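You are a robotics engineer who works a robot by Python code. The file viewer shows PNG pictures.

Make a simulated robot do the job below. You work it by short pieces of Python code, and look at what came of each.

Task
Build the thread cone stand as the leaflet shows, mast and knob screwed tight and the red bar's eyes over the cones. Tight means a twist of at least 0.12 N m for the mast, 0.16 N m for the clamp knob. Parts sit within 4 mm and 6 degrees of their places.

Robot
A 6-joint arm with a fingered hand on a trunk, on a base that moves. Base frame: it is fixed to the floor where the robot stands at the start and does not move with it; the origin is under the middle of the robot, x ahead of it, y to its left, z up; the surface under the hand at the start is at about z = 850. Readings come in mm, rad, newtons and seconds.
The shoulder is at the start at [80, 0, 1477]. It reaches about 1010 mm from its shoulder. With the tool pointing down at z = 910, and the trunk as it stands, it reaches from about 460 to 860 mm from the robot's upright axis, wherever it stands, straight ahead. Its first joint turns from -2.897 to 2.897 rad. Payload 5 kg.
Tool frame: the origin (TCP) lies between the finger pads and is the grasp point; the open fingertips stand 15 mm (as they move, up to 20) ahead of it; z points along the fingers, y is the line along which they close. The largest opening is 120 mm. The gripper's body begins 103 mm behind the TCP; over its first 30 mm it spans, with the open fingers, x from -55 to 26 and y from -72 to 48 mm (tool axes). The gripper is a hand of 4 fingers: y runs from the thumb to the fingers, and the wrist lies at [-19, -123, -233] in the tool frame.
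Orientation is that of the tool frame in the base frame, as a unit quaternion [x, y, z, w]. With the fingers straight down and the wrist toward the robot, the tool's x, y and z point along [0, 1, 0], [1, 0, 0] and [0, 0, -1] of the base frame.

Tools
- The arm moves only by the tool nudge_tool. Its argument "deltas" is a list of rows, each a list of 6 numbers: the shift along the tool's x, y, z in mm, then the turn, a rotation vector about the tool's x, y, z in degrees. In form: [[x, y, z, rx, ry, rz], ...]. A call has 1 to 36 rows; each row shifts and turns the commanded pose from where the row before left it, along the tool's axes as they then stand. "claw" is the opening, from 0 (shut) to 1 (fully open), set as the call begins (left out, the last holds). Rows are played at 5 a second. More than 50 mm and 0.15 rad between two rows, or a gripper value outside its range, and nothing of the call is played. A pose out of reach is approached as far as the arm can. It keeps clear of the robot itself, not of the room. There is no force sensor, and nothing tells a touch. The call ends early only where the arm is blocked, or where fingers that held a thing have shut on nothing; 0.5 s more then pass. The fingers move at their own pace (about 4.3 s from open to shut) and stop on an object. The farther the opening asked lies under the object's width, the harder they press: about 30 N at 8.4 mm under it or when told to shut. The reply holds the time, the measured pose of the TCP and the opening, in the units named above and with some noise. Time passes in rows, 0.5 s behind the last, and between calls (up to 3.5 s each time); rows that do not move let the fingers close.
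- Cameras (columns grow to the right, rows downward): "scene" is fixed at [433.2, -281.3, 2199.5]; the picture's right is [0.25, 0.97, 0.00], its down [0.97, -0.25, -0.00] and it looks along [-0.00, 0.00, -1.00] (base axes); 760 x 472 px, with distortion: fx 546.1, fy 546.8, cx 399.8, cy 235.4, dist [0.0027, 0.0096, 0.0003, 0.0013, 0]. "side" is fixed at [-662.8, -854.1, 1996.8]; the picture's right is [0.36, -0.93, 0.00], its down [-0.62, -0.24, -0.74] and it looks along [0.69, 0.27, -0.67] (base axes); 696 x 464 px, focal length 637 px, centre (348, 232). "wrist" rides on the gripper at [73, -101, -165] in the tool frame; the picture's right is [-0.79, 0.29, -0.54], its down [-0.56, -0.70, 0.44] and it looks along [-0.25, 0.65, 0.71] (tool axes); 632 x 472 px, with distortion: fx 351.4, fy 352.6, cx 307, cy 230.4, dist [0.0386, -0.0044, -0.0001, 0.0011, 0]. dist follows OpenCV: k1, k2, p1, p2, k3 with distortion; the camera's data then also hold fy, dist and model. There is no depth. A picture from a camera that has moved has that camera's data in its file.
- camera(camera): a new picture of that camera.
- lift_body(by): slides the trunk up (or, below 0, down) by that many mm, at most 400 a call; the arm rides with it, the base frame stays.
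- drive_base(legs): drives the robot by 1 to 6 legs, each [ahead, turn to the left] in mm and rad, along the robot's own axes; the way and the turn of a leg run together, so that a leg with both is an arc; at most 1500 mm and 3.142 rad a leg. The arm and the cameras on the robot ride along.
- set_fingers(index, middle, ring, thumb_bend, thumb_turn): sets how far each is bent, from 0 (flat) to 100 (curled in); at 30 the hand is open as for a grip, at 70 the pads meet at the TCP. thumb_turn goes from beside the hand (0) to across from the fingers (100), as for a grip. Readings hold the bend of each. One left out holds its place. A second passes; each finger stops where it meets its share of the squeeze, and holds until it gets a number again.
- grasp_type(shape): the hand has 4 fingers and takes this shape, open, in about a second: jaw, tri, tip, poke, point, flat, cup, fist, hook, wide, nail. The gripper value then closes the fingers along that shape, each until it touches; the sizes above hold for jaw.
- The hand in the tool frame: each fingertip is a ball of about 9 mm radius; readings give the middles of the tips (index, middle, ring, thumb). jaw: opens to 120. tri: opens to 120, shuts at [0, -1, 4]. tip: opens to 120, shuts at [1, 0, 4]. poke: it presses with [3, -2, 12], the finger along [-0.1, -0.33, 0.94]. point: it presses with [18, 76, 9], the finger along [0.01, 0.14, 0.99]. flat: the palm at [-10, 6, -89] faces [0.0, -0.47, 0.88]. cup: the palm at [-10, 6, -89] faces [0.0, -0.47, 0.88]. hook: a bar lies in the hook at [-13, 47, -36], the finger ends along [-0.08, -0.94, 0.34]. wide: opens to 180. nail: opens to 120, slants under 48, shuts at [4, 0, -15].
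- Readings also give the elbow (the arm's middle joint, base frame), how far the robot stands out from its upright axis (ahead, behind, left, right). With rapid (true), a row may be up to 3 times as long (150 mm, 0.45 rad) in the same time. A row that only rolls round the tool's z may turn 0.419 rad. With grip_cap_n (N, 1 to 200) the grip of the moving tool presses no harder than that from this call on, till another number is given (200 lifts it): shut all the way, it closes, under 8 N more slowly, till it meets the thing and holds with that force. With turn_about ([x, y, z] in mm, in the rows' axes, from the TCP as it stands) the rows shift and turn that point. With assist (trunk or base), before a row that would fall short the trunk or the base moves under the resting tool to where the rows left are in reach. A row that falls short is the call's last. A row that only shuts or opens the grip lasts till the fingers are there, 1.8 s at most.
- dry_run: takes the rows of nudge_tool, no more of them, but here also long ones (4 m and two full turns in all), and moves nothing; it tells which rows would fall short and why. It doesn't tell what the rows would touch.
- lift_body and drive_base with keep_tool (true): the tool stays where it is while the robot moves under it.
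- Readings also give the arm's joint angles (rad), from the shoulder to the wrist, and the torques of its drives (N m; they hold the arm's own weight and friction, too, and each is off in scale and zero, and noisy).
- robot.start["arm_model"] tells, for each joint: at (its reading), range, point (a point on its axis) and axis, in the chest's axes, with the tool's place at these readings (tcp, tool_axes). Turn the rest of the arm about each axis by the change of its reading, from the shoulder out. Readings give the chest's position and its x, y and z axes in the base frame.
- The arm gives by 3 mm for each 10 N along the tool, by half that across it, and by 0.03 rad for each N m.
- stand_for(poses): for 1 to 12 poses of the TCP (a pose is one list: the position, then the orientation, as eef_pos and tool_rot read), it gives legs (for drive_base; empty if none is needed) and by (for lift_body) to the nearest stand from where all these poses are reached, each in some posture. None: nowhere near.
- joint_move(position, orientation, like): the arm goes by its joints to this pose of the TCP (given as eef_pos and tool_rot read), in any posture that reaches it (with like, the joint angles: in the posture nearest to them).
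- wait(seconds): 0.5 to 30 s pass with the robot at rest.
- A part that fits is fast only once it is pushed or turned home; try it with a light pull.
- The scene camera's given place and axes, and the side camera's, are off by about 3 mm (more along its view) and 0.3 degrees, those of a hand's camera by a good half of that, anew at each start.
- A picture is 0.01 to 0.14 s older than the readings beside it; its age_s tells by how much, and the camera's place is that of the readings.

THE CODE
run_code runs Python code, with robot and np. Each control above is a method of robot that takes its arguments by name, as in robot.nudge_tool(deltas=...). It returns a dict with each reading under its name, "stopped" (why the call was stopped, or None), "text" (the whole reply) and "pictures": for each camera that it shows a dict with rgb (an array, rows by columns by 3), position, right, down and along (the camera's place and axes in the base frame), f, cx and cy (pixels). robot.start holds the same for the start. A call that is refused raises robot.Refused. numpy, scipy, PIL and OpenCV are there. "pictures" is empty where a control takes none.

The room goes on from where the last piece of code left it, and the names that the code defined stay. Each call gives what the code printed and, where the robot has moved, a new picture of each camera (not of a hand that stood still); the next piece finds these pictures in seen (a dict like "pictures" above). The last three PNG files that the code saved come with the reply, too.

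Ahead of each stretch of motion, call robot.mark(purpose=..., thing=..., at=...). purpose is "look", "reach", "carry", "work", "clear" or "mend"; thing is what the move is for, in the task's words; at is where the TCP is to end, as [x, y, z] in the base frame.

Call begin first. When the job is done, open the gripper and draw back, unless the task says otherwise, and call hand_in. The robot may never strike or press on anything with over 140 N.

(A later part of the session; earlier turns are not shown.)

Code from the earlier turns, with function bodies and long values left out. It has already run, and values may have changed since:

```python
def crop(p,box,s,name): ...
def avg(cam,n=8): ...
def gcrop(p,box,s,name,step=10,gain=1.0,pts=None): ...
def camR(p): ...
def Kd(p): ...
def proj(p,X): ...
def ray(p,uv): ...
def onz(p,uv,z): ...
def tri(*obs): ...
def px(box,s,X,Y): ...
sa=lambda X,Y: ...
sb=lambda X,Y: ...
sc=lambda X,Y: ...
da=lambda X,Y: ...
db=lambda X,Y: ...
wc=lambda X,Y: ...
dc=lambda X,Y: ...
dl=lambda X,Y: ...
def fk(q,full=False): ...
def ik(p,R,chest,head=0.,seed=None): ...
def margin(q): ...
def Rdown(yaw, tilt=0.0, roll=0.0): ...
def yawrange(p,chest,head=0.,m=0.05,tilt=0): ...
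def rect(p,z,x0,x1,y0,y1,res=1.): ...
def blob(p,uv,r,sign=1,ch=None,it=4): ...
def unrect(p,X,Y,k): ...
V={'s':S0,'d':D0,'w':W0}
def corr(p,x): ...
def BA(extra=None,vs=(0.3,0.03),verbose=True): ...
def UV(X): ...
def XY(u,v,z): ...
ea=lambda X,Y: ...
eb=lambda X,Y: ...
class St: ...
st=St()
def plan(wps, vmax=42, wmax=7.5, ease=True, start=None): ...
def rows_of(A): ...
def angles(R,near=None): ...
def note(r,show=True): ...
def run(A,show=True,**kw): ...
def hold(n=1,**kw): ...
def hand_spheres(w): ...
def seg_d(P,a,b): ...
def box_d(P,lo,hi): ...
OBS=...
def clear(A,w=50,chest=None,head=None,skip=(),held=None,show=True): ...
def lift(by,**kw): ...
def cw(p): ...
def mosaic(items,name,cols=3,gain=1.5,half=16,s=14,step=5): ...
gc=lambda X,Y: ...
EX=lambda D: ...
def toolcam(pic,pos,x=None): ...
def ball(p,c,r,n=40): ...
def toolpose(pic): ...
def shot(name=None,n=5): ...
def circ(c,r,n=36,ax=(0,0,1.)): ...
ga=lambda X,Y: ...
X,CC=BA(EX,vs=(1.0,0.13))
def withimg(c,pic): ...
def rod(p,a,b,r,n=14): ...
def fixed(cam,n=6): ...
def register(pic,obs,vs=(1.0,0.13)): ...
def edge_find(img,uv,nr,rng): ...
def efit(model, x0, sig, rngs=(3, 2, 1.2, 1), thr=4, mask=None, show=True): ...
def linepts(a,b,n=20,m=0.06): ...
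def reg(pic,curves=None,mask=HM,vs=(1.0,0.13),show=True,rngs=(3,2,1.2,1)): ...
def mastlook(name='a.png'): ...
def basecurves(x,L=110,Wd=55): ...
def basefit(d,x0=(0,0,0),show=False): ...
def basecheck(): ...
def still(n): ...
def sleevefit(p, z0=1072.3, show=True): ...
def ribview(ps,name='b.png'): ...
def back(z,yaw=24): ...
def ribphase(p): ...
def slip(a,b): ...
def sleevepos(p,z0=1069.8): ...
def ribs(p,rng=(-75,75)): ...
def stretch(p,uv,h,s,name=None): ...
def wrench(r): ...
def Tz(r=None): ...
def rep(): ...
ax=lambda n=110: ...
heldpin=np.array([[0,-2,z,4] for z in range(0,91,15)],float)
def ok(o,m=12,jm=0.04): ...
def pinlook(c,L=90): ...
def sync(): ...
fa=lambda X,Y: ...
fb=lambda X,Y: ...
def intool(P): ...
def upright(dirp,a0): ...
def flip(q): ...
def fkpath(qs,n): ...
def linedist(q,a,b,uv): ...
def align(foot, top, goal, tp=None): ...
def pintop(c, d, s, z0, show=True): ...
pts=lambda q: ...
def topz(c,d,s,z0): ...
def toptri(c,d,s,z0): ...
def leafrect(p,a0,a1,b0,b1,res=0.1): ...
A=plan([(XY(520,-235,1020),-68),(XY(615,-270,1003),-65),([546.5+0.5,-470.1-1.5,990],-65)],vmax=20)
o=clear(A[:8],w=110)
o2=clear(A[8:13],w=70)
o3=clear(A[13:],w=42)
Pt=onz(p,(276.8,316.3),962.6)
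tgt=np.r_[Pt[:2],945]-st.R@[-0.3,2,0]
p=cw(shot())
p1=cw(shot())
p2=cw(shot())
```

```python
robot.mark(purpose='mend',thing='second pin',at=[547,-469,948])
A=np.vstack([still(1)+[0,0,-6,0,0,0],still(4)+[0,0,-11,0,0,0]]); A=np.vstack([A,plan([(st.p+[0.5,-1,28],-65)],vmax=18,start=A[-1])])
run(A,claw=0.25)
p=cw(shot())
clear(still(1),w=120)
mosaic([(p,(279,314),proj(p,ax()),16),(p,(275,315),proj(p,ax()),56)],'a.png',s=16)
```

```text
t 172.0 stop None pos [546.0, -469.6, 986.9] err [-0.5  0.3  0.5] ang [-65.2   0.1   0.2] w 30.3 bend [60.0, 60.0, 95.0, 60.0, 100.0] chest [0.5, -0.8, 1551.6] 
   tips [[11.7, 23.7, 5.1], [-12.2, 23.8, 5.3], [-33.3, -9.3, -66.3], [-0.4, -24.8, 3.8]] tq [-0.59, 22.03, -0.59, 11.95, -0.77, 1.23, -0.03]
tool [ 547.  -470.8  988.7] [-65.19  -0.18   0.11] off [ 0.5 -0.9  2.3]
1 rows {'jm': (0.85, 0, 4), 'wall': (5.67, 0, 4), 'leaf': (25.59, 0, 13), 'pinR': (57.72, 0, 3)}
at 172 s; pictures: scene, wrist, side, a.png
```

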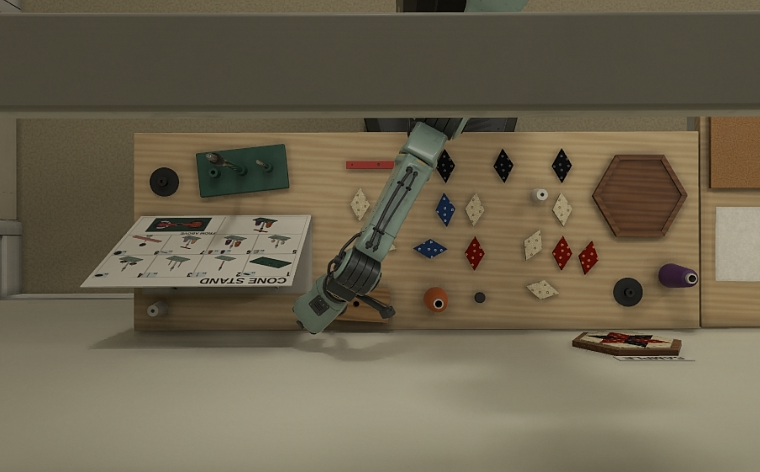

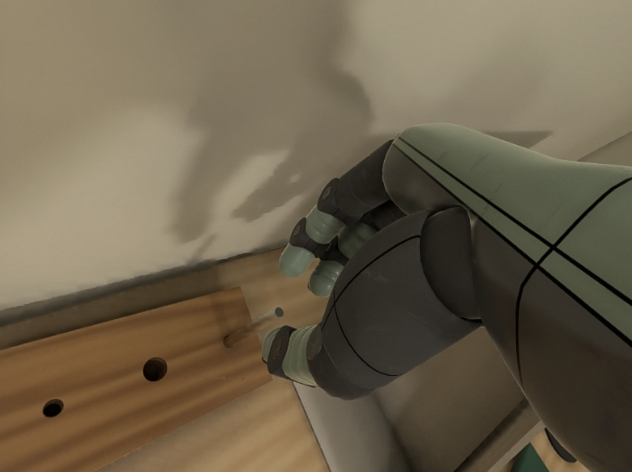

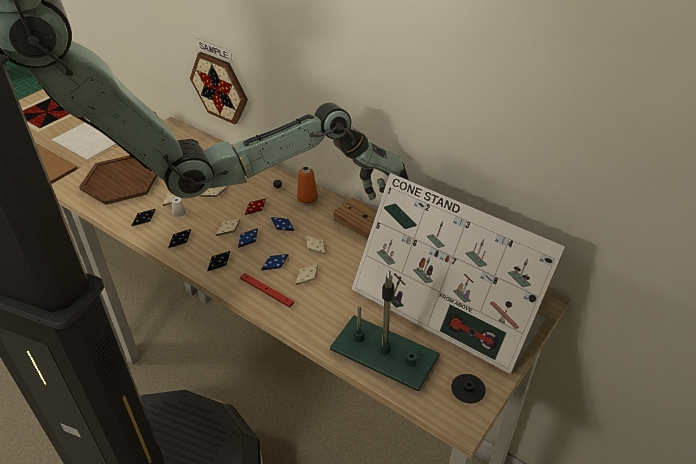

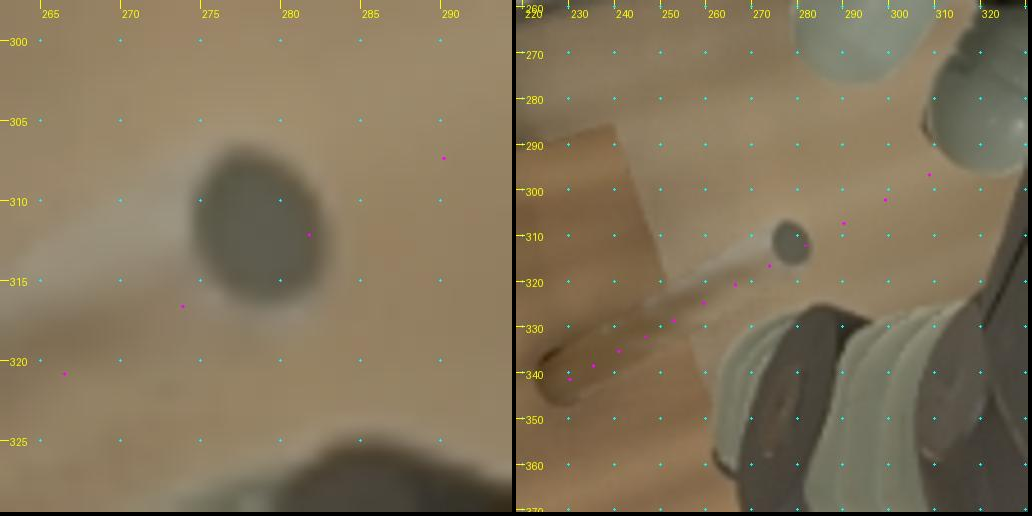

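```python
Pt=onz(p,(278.7,311.6),962.6); print(Pt, intool(Pt))
note(robot.grasp_type(shape='tip'))
tgt=np.r_[Pt[:2],946]-st.R@[0.6,0.3,0]
A=plan([(st.p+tgt-st.tp,-65)],vmax=3.2)
run(A,claw=0.18)
p=cw(shot()); t=np.array(st.last['fingertips'])@st.tR.T+st.tp
mosaic([(p,(296,305),np.vstack([proj(p,ax()),ball(p,t[0],8.5),ball(p,t[3],9)]),40)],'a.png',s=26)
```

```text
[ 547.914 -473.224  962.6  ] [-0.245  2.551 26.088]
t 172.9 stop None pos [546.1, -469.6, 987.0] err [-0.4  0.3  0.6] ang [-65.2   0.1   0.2] w 108.9 bend [31.0, 91.0, 95.0, 33.0, 98.0] chest [0.5, -0.8, 1551.6] 
   tips [[0.8, 67.4, 3.3], [-12.3, -4.8, -52.2], [-33.3, -9.3, -66.3], [-0.3, -69.0, 3.8]] tq [-0.6, 21.06, -0.57, 11.59, -0.79, 1.22, -0.06]
t 176.3 stop None pos [547.5, -472.1, 943.8] err [0.7 0.2 0.1] ang [-65.2   0.1   0.2] w 19.7 bend [62.0, 93.0, 95.0, 64.0, 100.0] chest [0.5, -0.8, 1551.6] 
   tips [[1.9, 20.1, 4.6], [-12.8, -4.4, -54.2], [-32.9, -7.7, -65.6], [-0.1, -21.2, 3.7]] tq [-0.07, 22.01, -0.62, 11.66, -0.72, 1.25, -0.1]
tool [ 547.5 -473.3  944.4] [-65.13  -0.2    0.21] off [ 0.7 -1.   0.7]
at 176 s; pictures: scene, wrist, side, a.png
```

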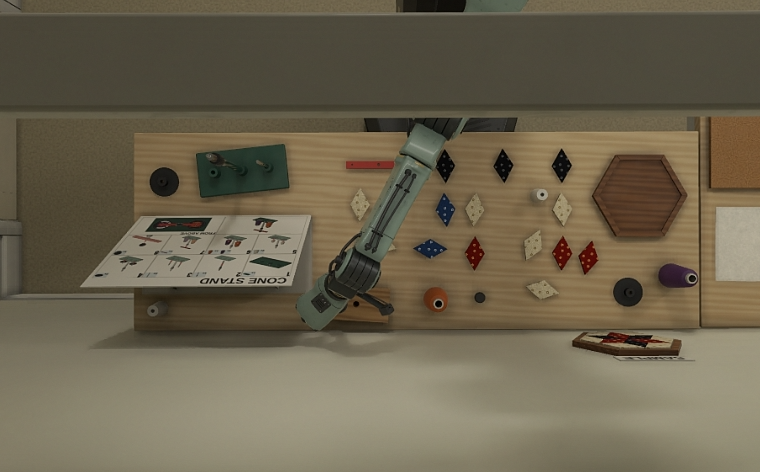

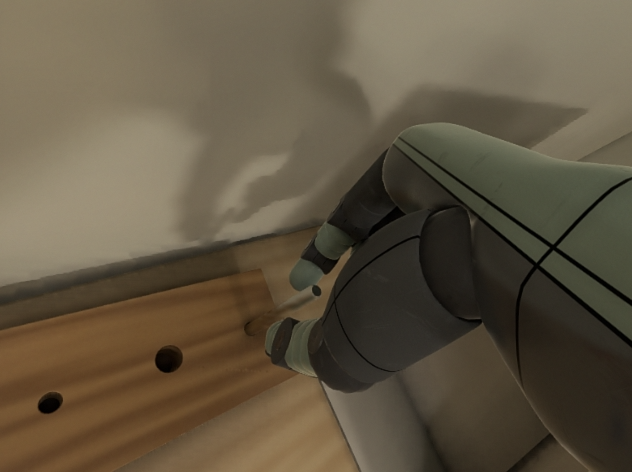

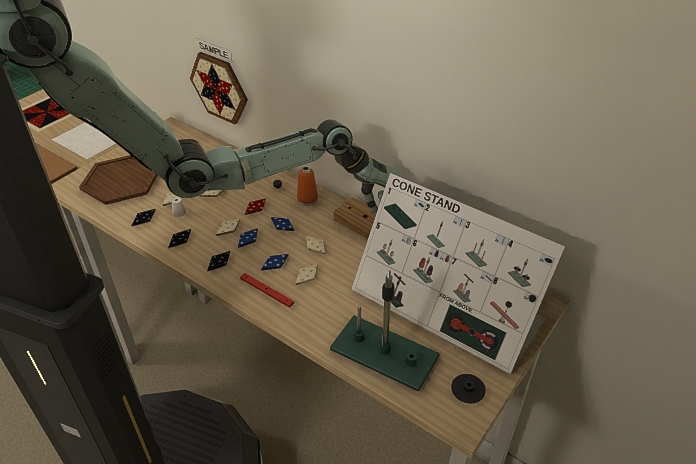

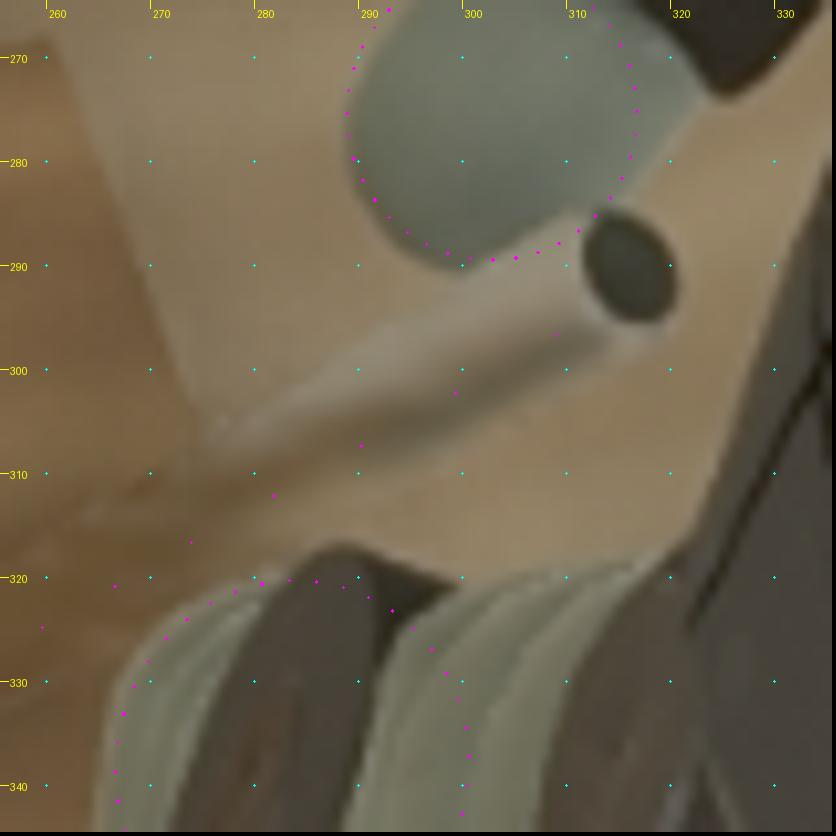

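```python
print(intool(onz(p,(316.2,290.1),962.6)))
hold(1,claw=0,grip_cap_n=5)
p1=cw(shot())
robot.mark(purpose='carry',thing='second pin',at=[168.5,-673.3,950])
run(plan([(st.p+[0,0.5,12],-65)],vmax=2,ease=False))
p2=cw(shot())
mosaic([(q,(300,300),proj(q,ax()),32) for q in (p1,p2)],'a.png',s=20)
```

```text
[  1.058   0.523 -18.21 ]
t 177.8 stop None pos [547.3, -472.6, 943.3] err [ 0.5 -0.3 -0.4] ang [-65.2   0.1   0.2] w 0.0 bend [66.0, 96.0, 99.0, 70.0, 100.0] chest [0.2, -0.6, 1551.7] 
   tips [[2.7, 10.8, 6.2], [-12.3, -5.7, -61.7], [-32.5, -7.7, -71.5], [-0.2, -10.8, 4.3]] tq [-0.28, 21.79, -0.98, 10.75, -0.86, 1.16, -0.09]
tool [ 547.5 -473.2  944.9] [-65.13  -0.24   0.22] off [ 0.7 -0.9  1.2]
t 179.7 stop None pos [545.7, -470.9, 956.1] err [-1.1  0.9  0.4] ang [-65.2   0.1   0.2] w 0.0 bend [66.0, 100.0, 100.0, 70.0, 100.0] chest [0.5, -0.9, 1551.6] 
   tips [[2.2, 10.2, 6.3], [-12.1, -4.2, -66.9], [-32.5, -5.9, -76.1], [0.4, -12.3, 4.0]] tq [-0.29, 22.89, -0.81, 12.03, -0.72, 1.17, -0.11]
tool [ 545.8 -471.6  957.2] [-65.2   -0.15   0.24] off [-1.   0.2  1.4]
at 180 s; pictures: scene, wrist, side, a.png
```

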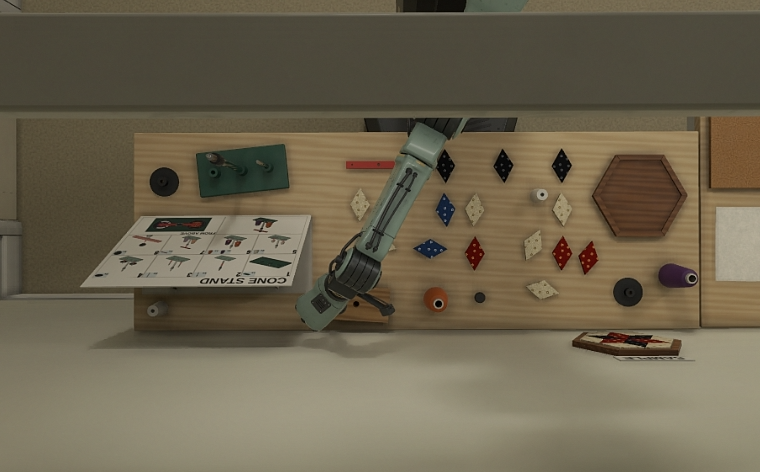

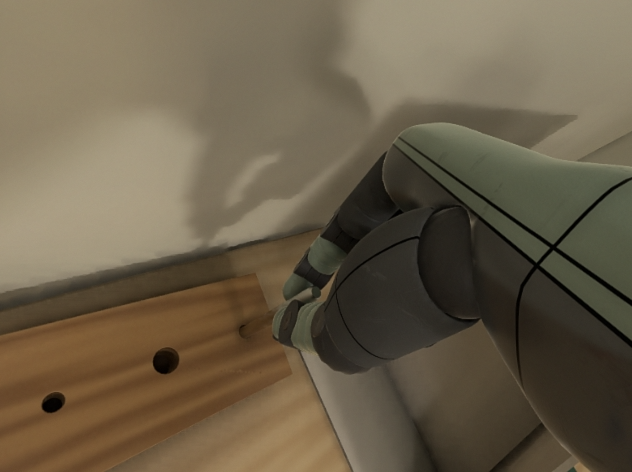

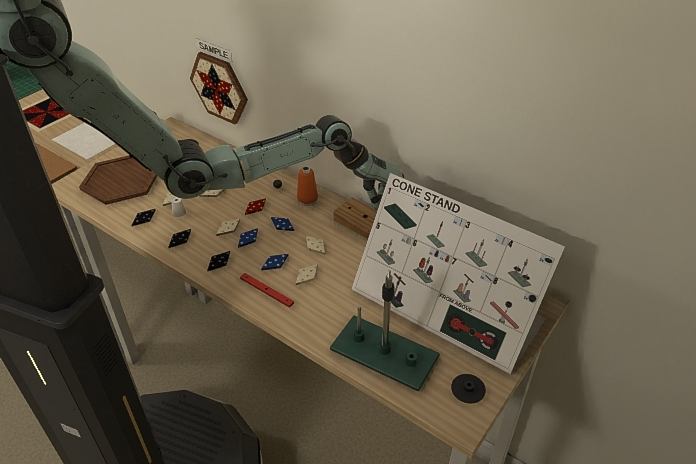

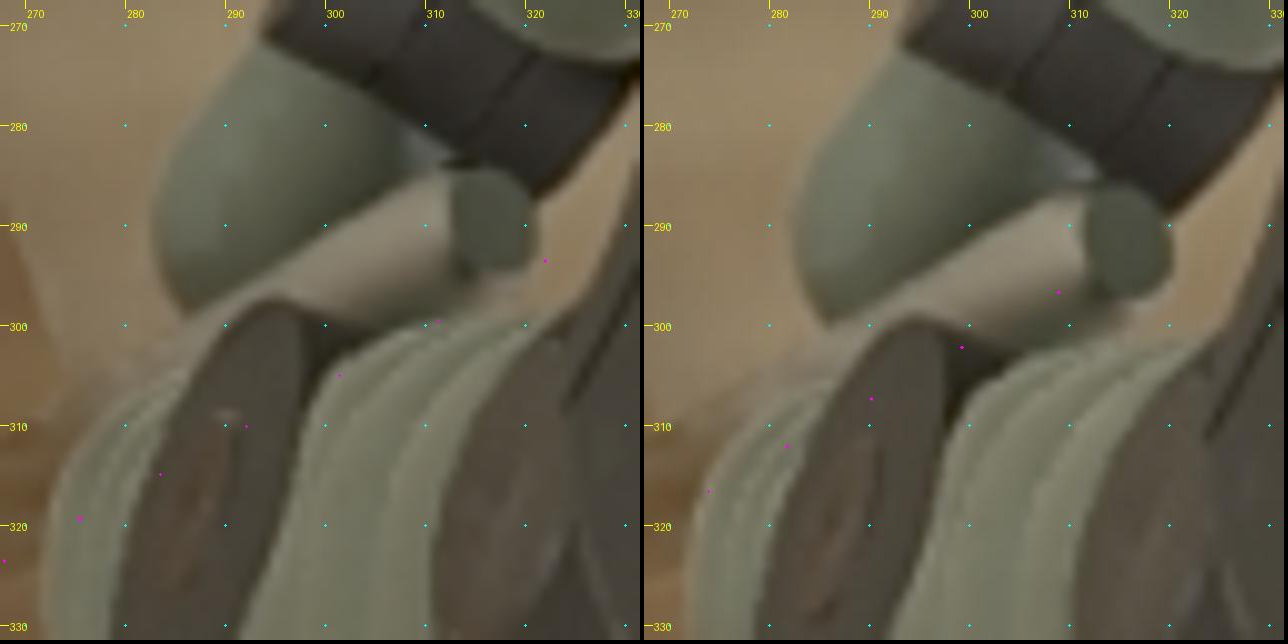

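```python
OBS.pop('pinR')
A1=plan([(st.p+[0,0,24],-65)],vmax=12,ease=False)
A=np.vstack([A1,plan([(XY(625,-285,993),-65),(XY(530,-250,1000),-70),(XY(430,-310,1015),-80)],vmax=28,start=A1[-1])]); o=clear(A,w=8,held=heldpin)
if ok(o):
    run(A)
    p3=cw(shot()); d=fixed('side'); s=fixed('scene')
    mosaic([(p3,(300,300),proj(p3,ax()),32),(p3,(250,335),proj(p3,ax()),32),(d,proj(d,st.tp-[0,0,45]),proj(d,ax()),22)],'a.png',s=19)
```

```text
14 rows {'jm': (0.57, 13, 2), 'wall': (25.16, 1, 7), 'table': (21.72, 0, 26), 'leaf': (26.83, 1, 15)}
t 183.0 stop None pos [338.2, -406.5, 1014.1] err [-0.1  1.6 -0.9] ang [-79.9  -0.    0.1] w 0.0 bend [66.0, 100.0, 100.0, 70.0, 100.0] chest [0.6, -0.8, 1551.6] 
   tips [[2.2, 10.2, 6.3], [-12.1, -4.2, -66.9], [-32.5, -5.9, -76.1], [0.4, -12.3, 4.0]] tq [-1.04, 12.89, -0.74, 10.9, -0.89, 1.15, -0.07]
tool [ 340.1 -406.9 1015. ] [-79.77  -0.12   0.25] off [ 1.8  1.2 -0. ]
at 183 s; pictures: scene, wrist, side, a.png
```

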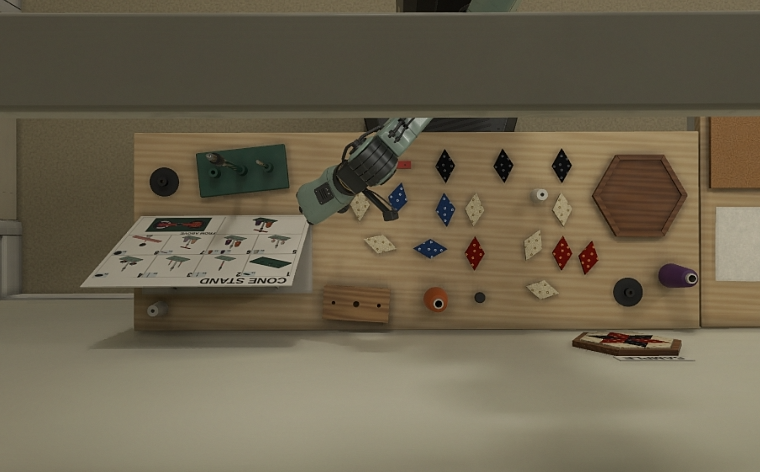

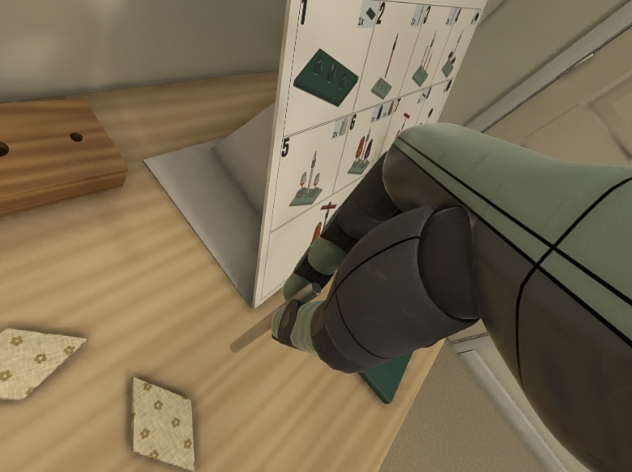

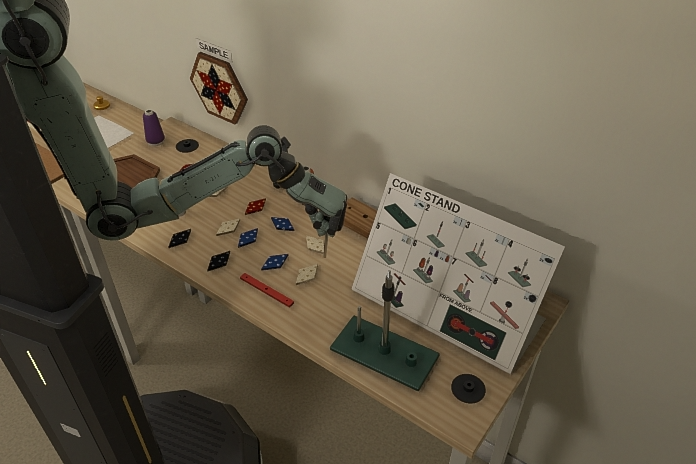

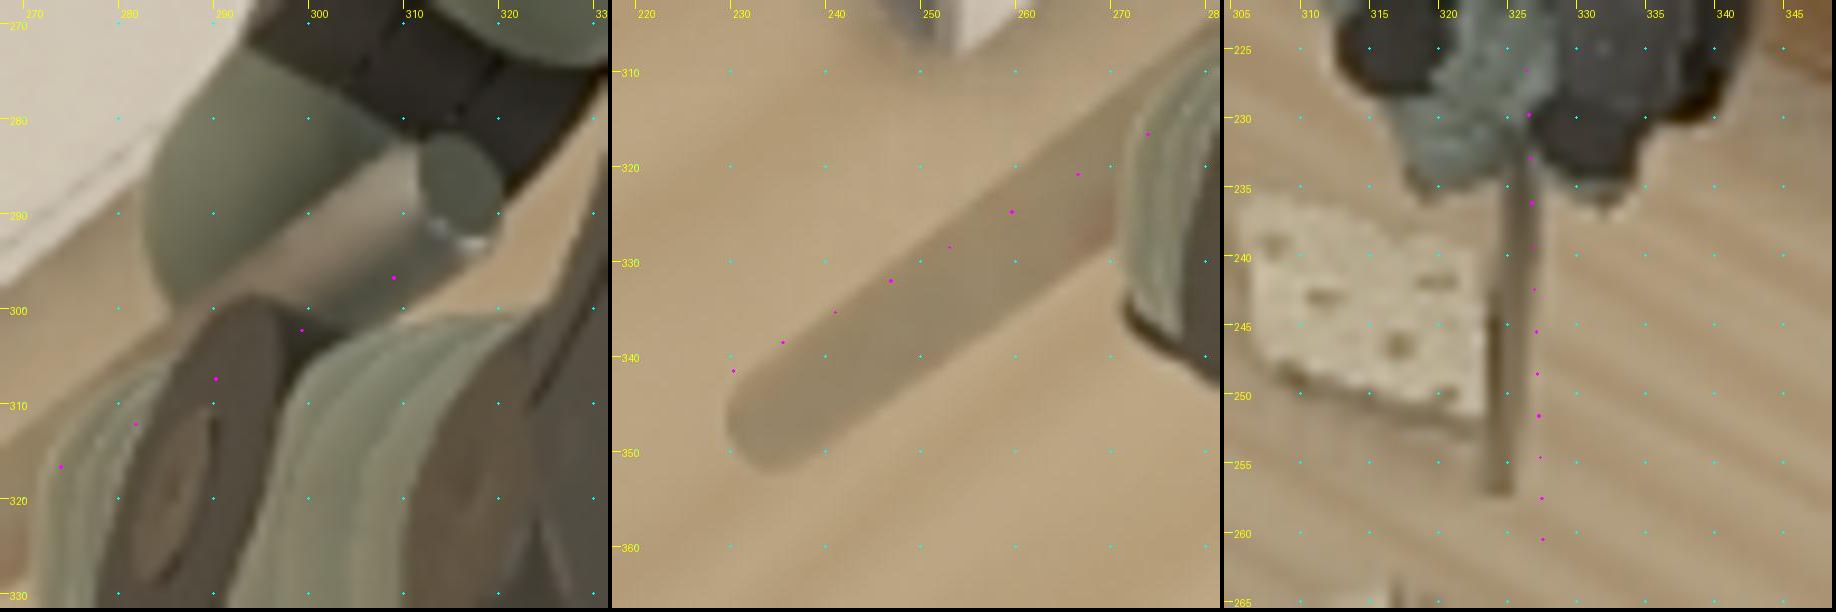

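```python
Eb,er=tri((p3,(234.8,346.8)),(d,(324.3,256.5))); print(intool(Eb),er)
eb_=intool(Eb); gp=np.array([1.3,-0.9,5.]); dirp=(eb_-gp)/np.linalg.norm(eb_-gp); et=eb_-105*dirp; print(dirp,proj(p3,st.tp+st.tR@et))
af=upright(dirp,(-14,0,0)); print(af)
hp=np.array([np.r_[eb_-x*dirp,4] for x in (0,25,50,75)])
tgt=X['sockR']+[0,0,22+90]-Rdown(*af)@eb_
A=plan([(XY(428,-450,1055),-85),(XY(425,-560,1078),(-65,1,0)),(XY(385,-618,1082),(-35,af[1],af[2])),(tgt,af)],vmax=28,wmax=6); o=clear(A,w=8,held=hp)
clear(np.array([np.r_[tgt-[0,0,z],af] for z in (90,135)]),w=8,held=hp[2:],chest=st.chest-[0,0,90])
tx=robot.dry_run(deltas=rows_of(A))['text']; print(tx)
```

```text
[-1.253 -7.189 86.341] [array([-0.04,  0.48]), array([ 0.13, -0.04])]
[-0.031 -0.077  0.997] [315.04  288.501]
[-14.069  -4.419   1.797]
20 rows {'jm': (0.44, 19, 4), 'leaf': (50.32, 2, 20), 'mast': (44.92, 19, 0), 'sleeve': (41.51, 19, 0)}
2 rows {'jm': (0.44, 0, 4), 'table': (53.25, 1, 20), 'mast': (32.34, 0, 12), 'sleeve': (26.84, 1, 12)}
every row is in reach
fingertips at the last pose, as now bent (base frame): [[178.0, -674.0, 1075.0], [155.0, -685.0, 1146.0], [147.0, -705.0, 1155.0], [156.0, -671.0, 1075.0]]
at 183 s; pictures: scene, wrist, side
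```

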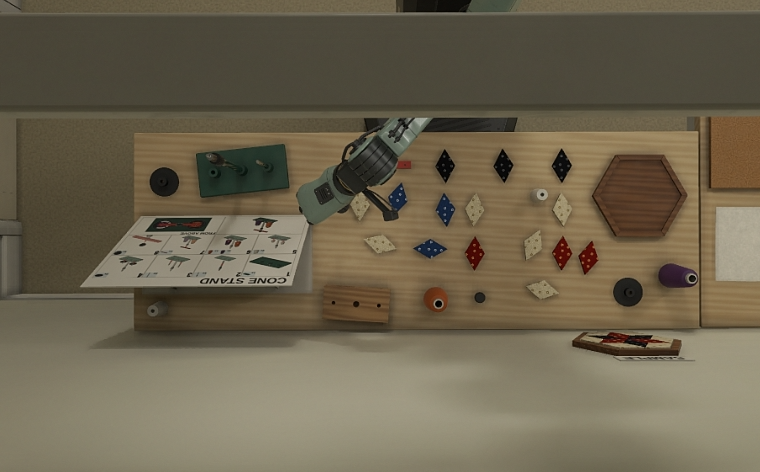

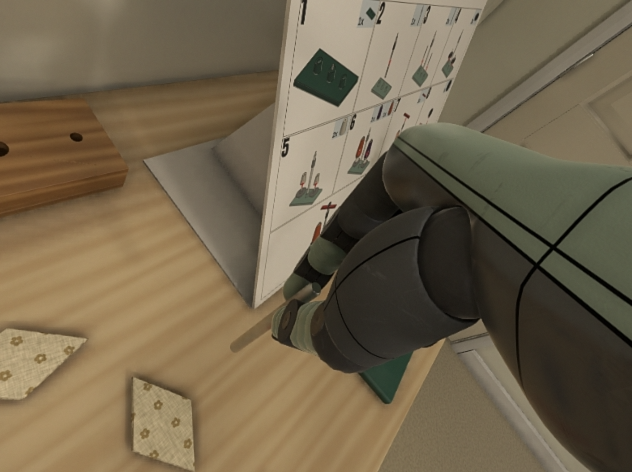

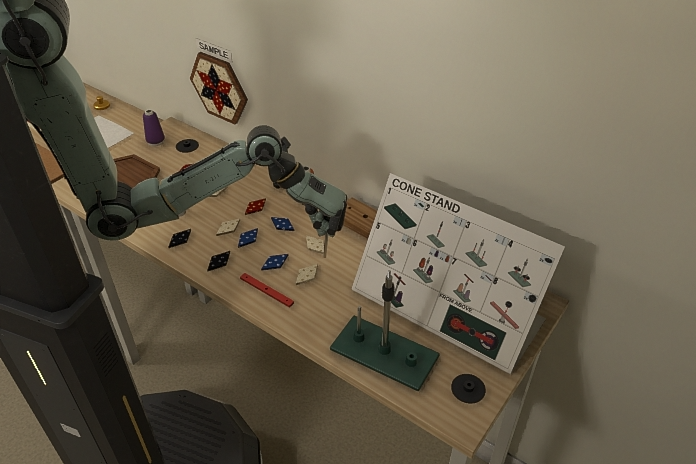

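```python
run(A); lift(-90)
def rodlook(c):
    p=reg(shot()); d=fixed('side'); s=fixed('scene')
    a,b=p['tp']+p['tR']@eb_,p['tp']+p['tR']@et; print('foot-goal',a-c,'pred px',[proj(q,a).round(1) for q in (p,d,s)],proj(p,b))
    pts=lambda q:np.vstack([rod(q,a,b,3.7),proj(q,circ(c,5,12))])
    mosaic([(p,proj(p,a),pts(p),24),(p,proj(p,b),pts(p),16),(d,proj(d,a),pts(d),14),(s,proj(s,a),pts(s),12)],'a.png',gain=1.8,cols=4)
    return p,d,s
p,d,s=rodlook(X['sockR'])
```

```text
t 187.5 stop None pos [168.6, -673.9, 1079.6] err [ 0.   1.  -1.3] ang [-14.   -4.6   1.8] w 0.0 bend [66.0, 100.0, 100.0, 70.0, 100.0] chest [0.4, -1.3, 1551.6] 
   tips [[2.2, 10.2, 6.3], [-12.1, -4.2, -66.9], [-32.5, -5.9, -76.1], [0.4, -12.3, 4.0]] tq [-0.36, 26.83, -0.39, 10.48, 1.04, 0.19, 0.0]
t 189.1 stop None pos [167.5, -673.9, 990.6] err [-1.1  1.  -0.3] ang [-14.   -4.6   1.9] w 0.0 bend [66.0, 100.0, 100.0, 70.0, 100.0] chest [-0.3, 0.3, 1461.9] 
   tips [[2.2, 10.2, 6.3], [-12.1, -4.2, -66.9], [-32.5, -5.9, -76.1], [0.4, -12.3, 4.0]] tq [-0.48, 28.45, -0.65, 10.46, 0.99, 0.35, -0.06]
tool [ 168.1 -674.   991.6] [-14.07  -4.65   1.93] off [-0.5  0.9  0.7]
fit [ 0.34  0.27  0.05 -0.03  0.02 -0.01] sd [0.52 0.53 0.3  0.1  0.1  0.06] n 122 med 0.13
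   tool [ 167.84 -674.49  991.57] [-14.08  -4.63   1.91]
foot-goal [-0.41   0.482 22.688] pred px [array([234.8, 347.3]), array([411.4, 349.2]), array([209.5, 170.5])] [315.041 288.504]
at 189 s; pictures: scene, wrist, side, a.png
```

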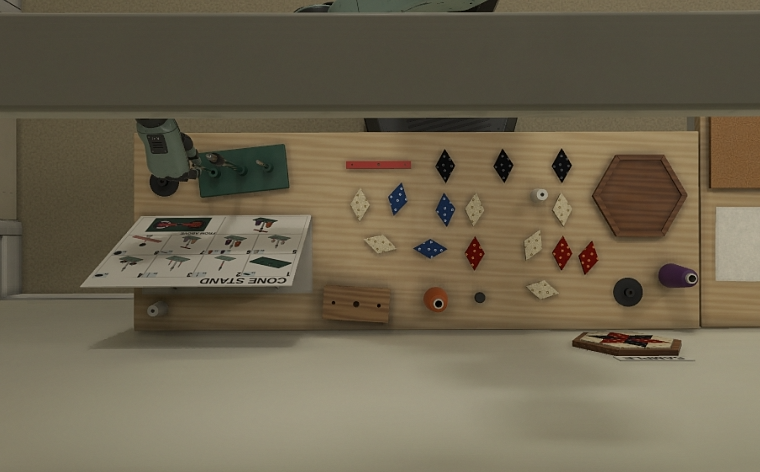

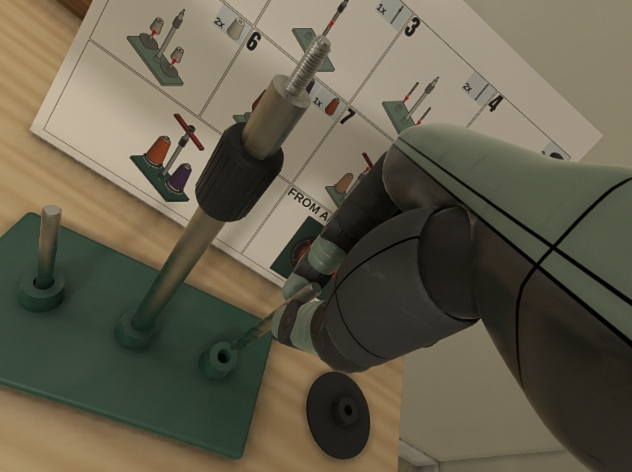

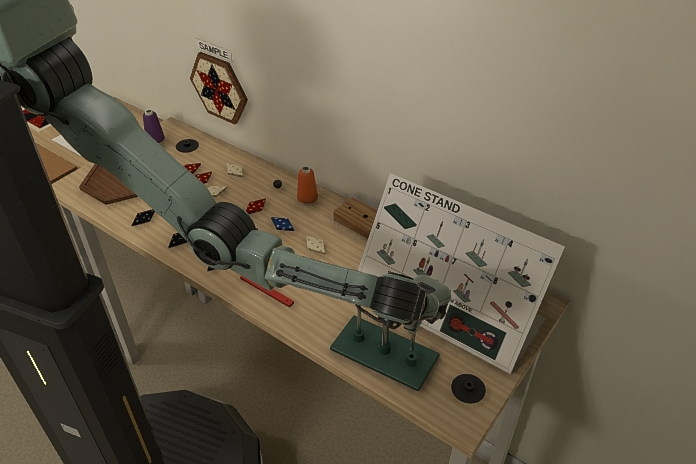

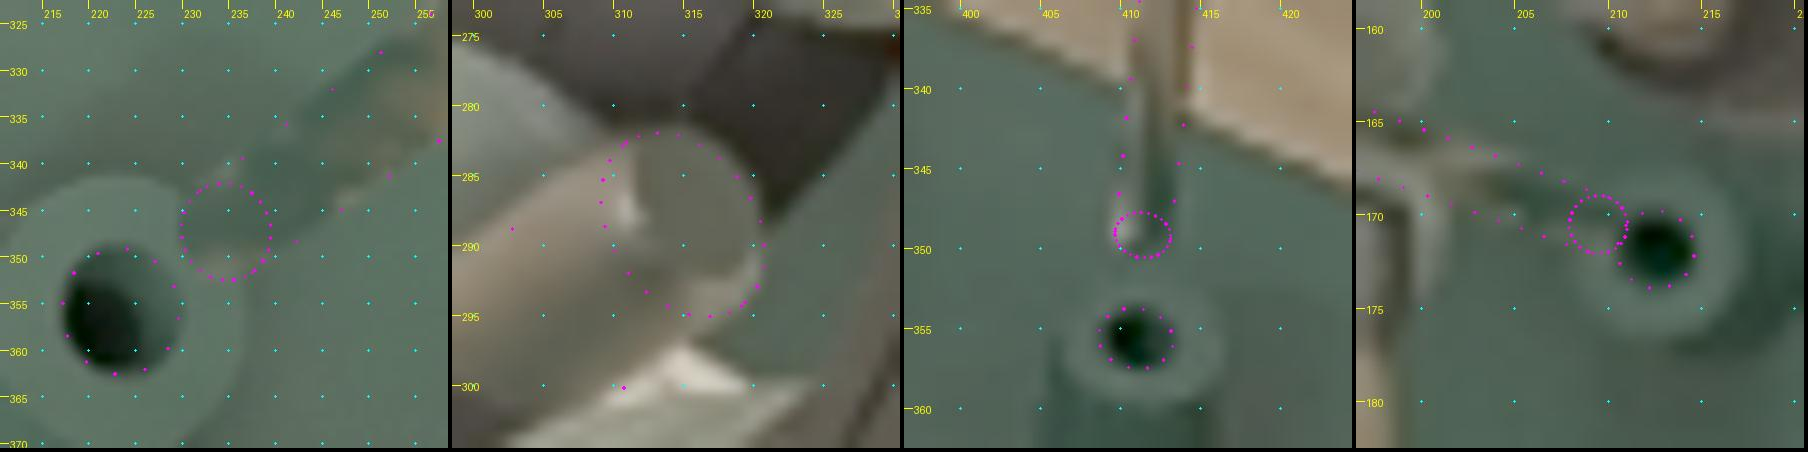

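```python
V['w26']=st.pic; p26=p
A1=plan([(st.p+[0.3,-0.5,-18],st.a)],vmax=9,ease=False)
run(np.vstack([A1,plan([(st.p+[0.3,-0.5,-44],st.a)],vmax=4.5,start=A1[-1],ease=False)]))
p,d,s=rodlook(X['sockR'])
```

```text
t 191.1 stop None pos [168.4, -674.4, 947.2] err [-0.5  1.   0.3] ang [-14.   -4.6   1.9] w 0.0 bend [66.0, 100.0, 100.0, 70.0, 100.0] chest [-0.3, 0.3, 1462.0] 
   tips [[2.2, 10.2, 6.3], [-12.1, -4.2, -66.9], [-32.5, -5.9, -76.1], [0.4, -12.3, 4.0]] tq [-0.94, 27.06, -1.23, 9.11, 0.67, 0.15, -0.15]
tool [ 168.3 -675.4  947.6] [-14.05  -4.75   1.82] off [-0.6  0.   0.7]
fit [ 0.1  -0.37 -0.37 -0.03  0.02  0.06] sd [0.47 0.48 0.27 0.1  0.11 0.06] n 92 med 0.13
   tool [ 168.28 -675.2   948.07] [-14.12  -4.75   1.85]
foot-goal [  0.193  -0.36  -20.816] pred px [array([234.8, 347.3]), array([410.5, 361.5]), array([215.3, 173. ])] [315.039 288.506]
at 191 s; pictures: scene, wrist, side, a.png
```

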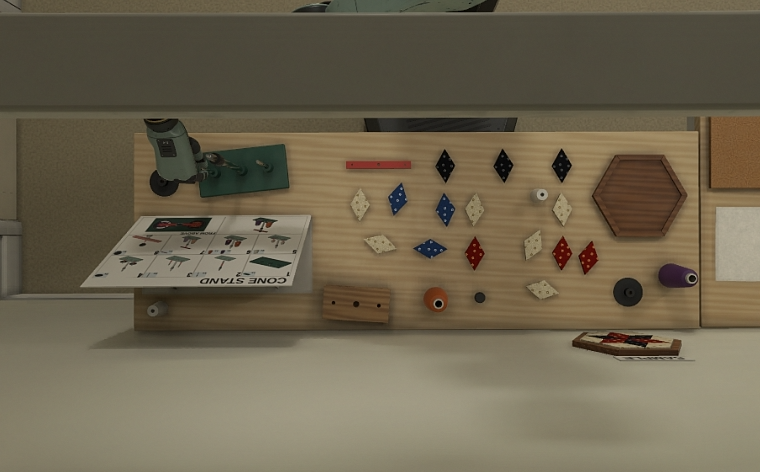

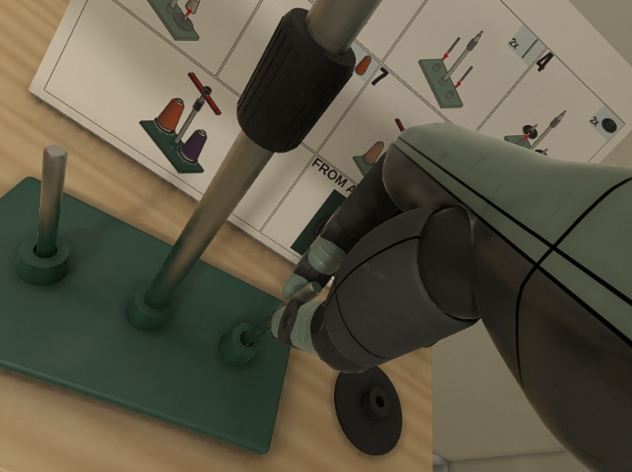

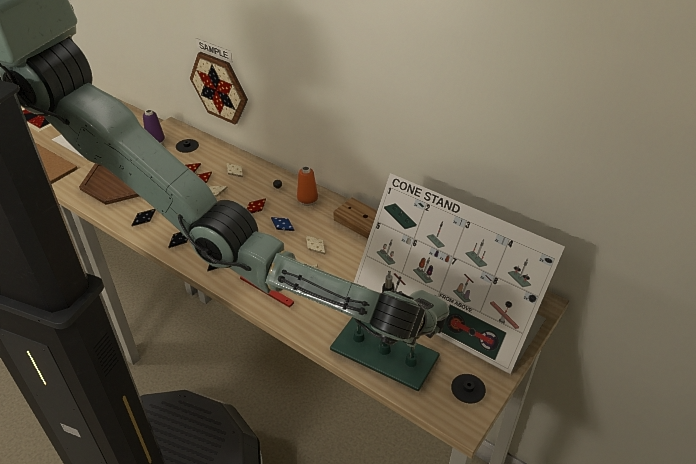

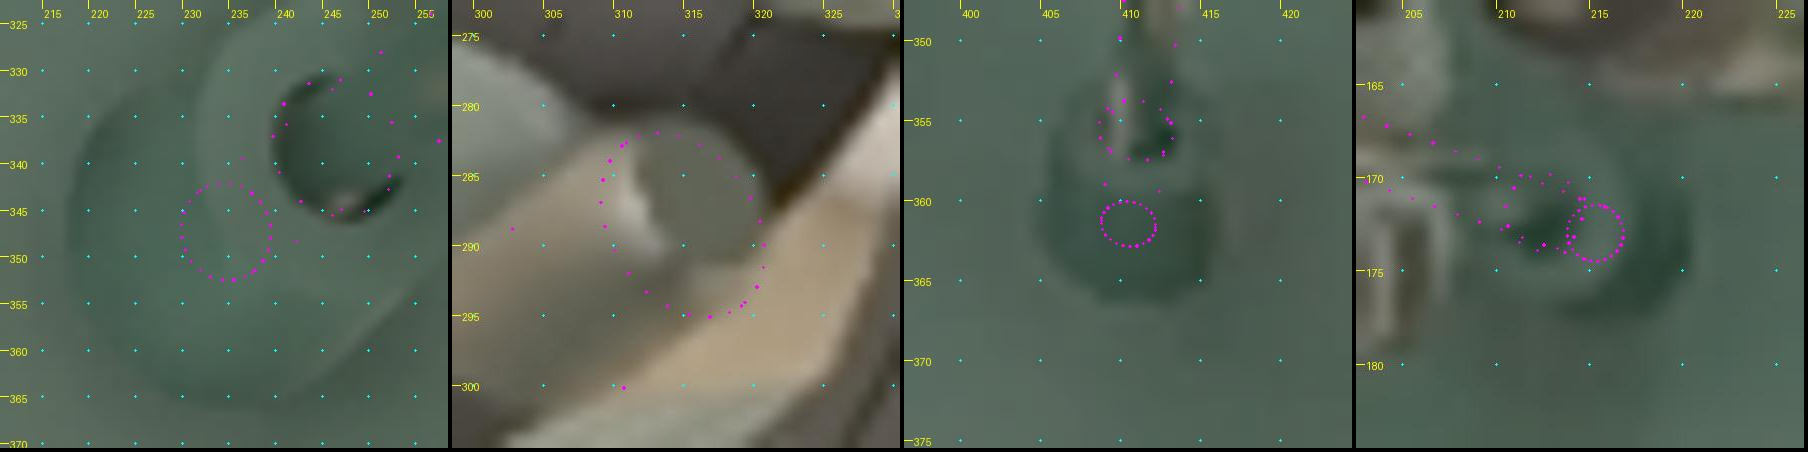

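```python
robot.mark(purpose='work',thing='second pin',at=[149,-670,970])
off=st.p-p['tp']; R1=Rdown(-14); c=X['sockR']
top=np.r_[c[:2],0]+off
A=np.vstack([still(2),plan([(top+[0,0,984],-14),(top-R1@[1,10,0]+[0,0,990],-14),(top-R1@[1.9,19.5,0]+[0,0,987],-14)],vmax=14)]); clear(A,w=22)
run(A,claw=0.18)
pa=reg(shot()); t=np.array(st.last['fingertips'])@pa['tR'].T+pa['tp']; print(t[0]-np.r_[c[:2],967])
P1=np.r_[X['sockL'][:2],967]; P2=np.r_[c[:2],967]
mosaic([(pa,proj(pa,P2),np.vstack([proj(pa,circ(P2,2.9,12)),ball(pa,t[0],8.5)]),24),(pa,proj(pa,P1),proj(pa,circ(P1,2.9,12)),16)],'a.png')
```

```text
8 rows {'jm': (0.42, 7, 4), 'mast': (28.17, 6, 12), 'sleeve': (26.3, 3, 12)}
t 194.2 stop None pos [149.1, -668.8, 985.4] err [-0.6  1.9 -0.4] ang [-14.1  -0.3  -0.1] w 21.0 bend [62.0, 93.0, 95.0, 62.0, 100.0] chest [-0.2, 0.2, 1461.9] 
   tips [[2.1, 20.2, 4.5], [-11.2, -4.6, -56.9], [-32.8, -8.2, -66.0], [0.0, -21.4, 2.2]] tq [-0.31, 27.04, -1.03, 10.7, 0.71, 0.38, -0.06]
tool [ 149.9 -669.4  985.6] [-14.03  -0.24   0.07] off [ 0.2  1.2 -0.2]
fit [ 0.22  0.29  0.26 -0.05  0.04  0.02] sd [0.53 0.54 0.31 0.1  0.11 0.06] n 109 med 0.13
   tool [ 149.64 -669.98  985.45] [-14.09  -0.23   0.05]
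[ 1.307  0.486 14.036]
at 194 s; pictures: scene, wrist, side, a.png
```

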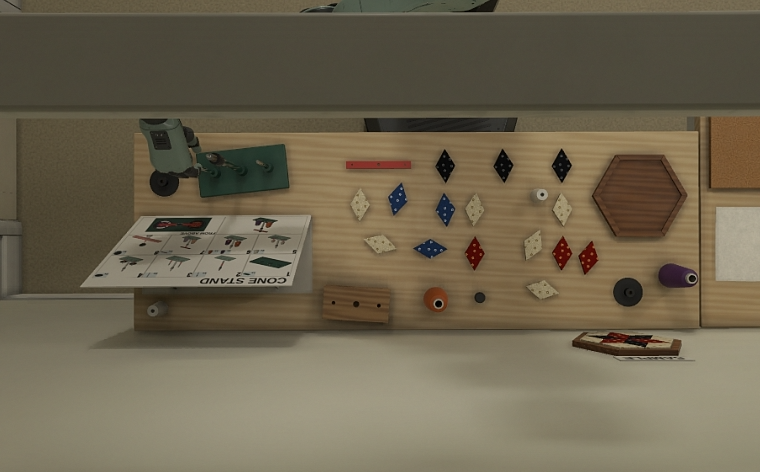

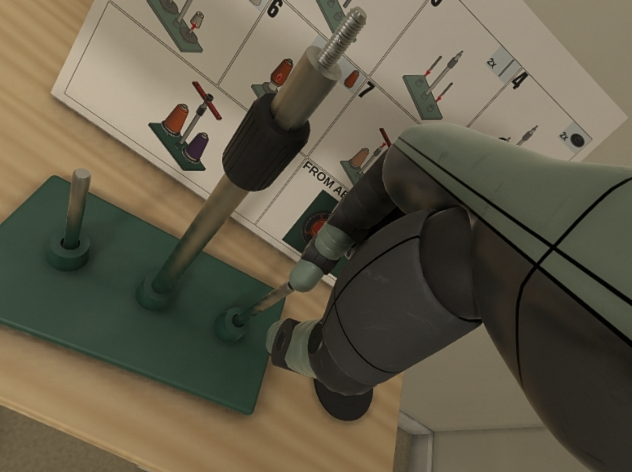

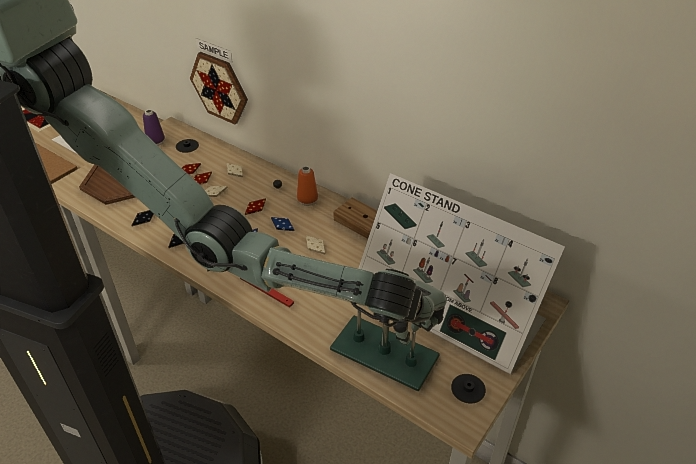

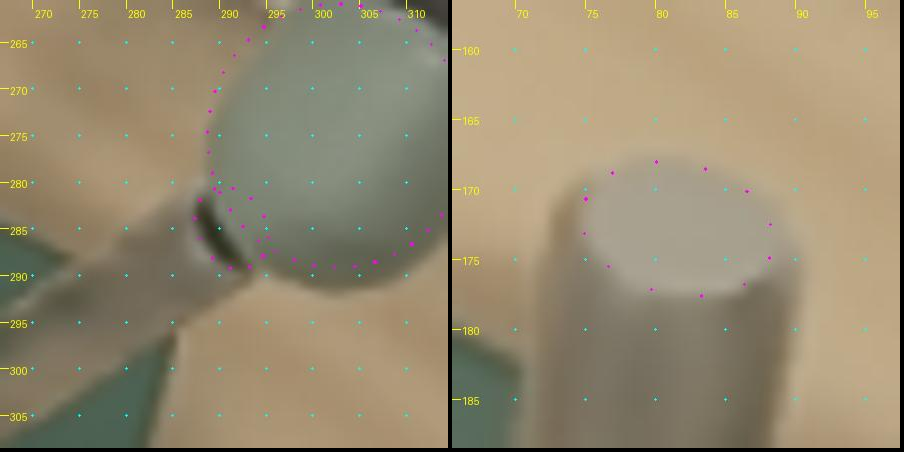

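```python
run(plan([(st.p+[0,0,-18],-14)],vmax=4,ease=False))
pb=reg(shot()); t=np.array(st.last['fingertips'])@pb['tR'].T+pb['tp']; print(t[0]-np.r_[c[:2],967])
robot.mark(purpose='clear',thing='second pin',at=[140,-715,1000])
run(plan([(st.p+[0,0,22],-14),(st.p+[-5,-35,32],-22)],vmax=20))
pc=reg(shot('w27'))
mosaic([(pb,proj(pb,P2),np.vstack([proj(pb,circ(P2,2.9,12)),ball(pb,t[0],8.5)]),24),(pc,proj(pc,P2),proj(pc,np.vstack([circ(P2,2.9,12),P2-[0,0,2]])),12),(pc,proj(pc,P1),proj(pc,circ(P1,2.9,12)),12)],'a.png')
```

```text
t 195.7 stop None pos [150.0, -671.3, 978.1] err [ 0.3 -0.6 10.3] ang [-14.1  -0.9  -0.3] w 23.9 bend [65.0, 93.0, 95.0, 63.0, 100.0] chest [-0.0, 2.4, 1460.2] 
   tips [[2.1, 17.2, 4.3], [-10.3, -2.9, -56.5], [-32.8, -8.2, -66.0], [0.0, -21.4, 2.2]] tq [0.73, 15.77, -0.96, 3.8, -1.95, 0.06, -0.44]
tool [ 150.6 -670.8  979.6] [-14.08  -1.17  -0.42] off [ 0.9 -0.2 11.8]
fit [ 0.1   0.6   0.05 -0.07  0.01 -0.01] sd [0.52 0.53 0.3  0.1  0.11 0.06] n 104 med 0.14
   tool [ 149.93 -671.26  979.34] [-14.12  -1.13  -0.46]
[-1.264 -0.124  8.365]
t 197.1 stop None pos [143.2, -704.5, 999.9] err [-1.5  1.2  0.1] ang [-22.   -0.1   0.1] w 21.5 bend [62.0, 93.0, 95.0, 62.0, 100.0] chest [-0.1, -0.4, 1461.7] 
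   tips [[0.8, 19.4, 5.0], [-10.3, -2.9, -56.5], [-32.8, -8.2, -66.0], [0.0, -21.4, 2.2]] tq [-0.04, 28.8, -1.42, 10.1, 0.63, 0.5, -0.04]
tool [ 144.4 -703.4 1000.7] [-22.    -0.09   0.14] off [-0.3  2.3  0.9]
fit [ 1.13  0.64  0.25 -0.03  0.07 -0.07] sd [0.51 0.56 0.41 0.1  0.11 0.08] n 68 med 0.11
   tool [ 143.8  -704.92 1000.95] [-22.    -0.09   0.03]
at 197 s; pictures: scene, wrist, side, a.png
```

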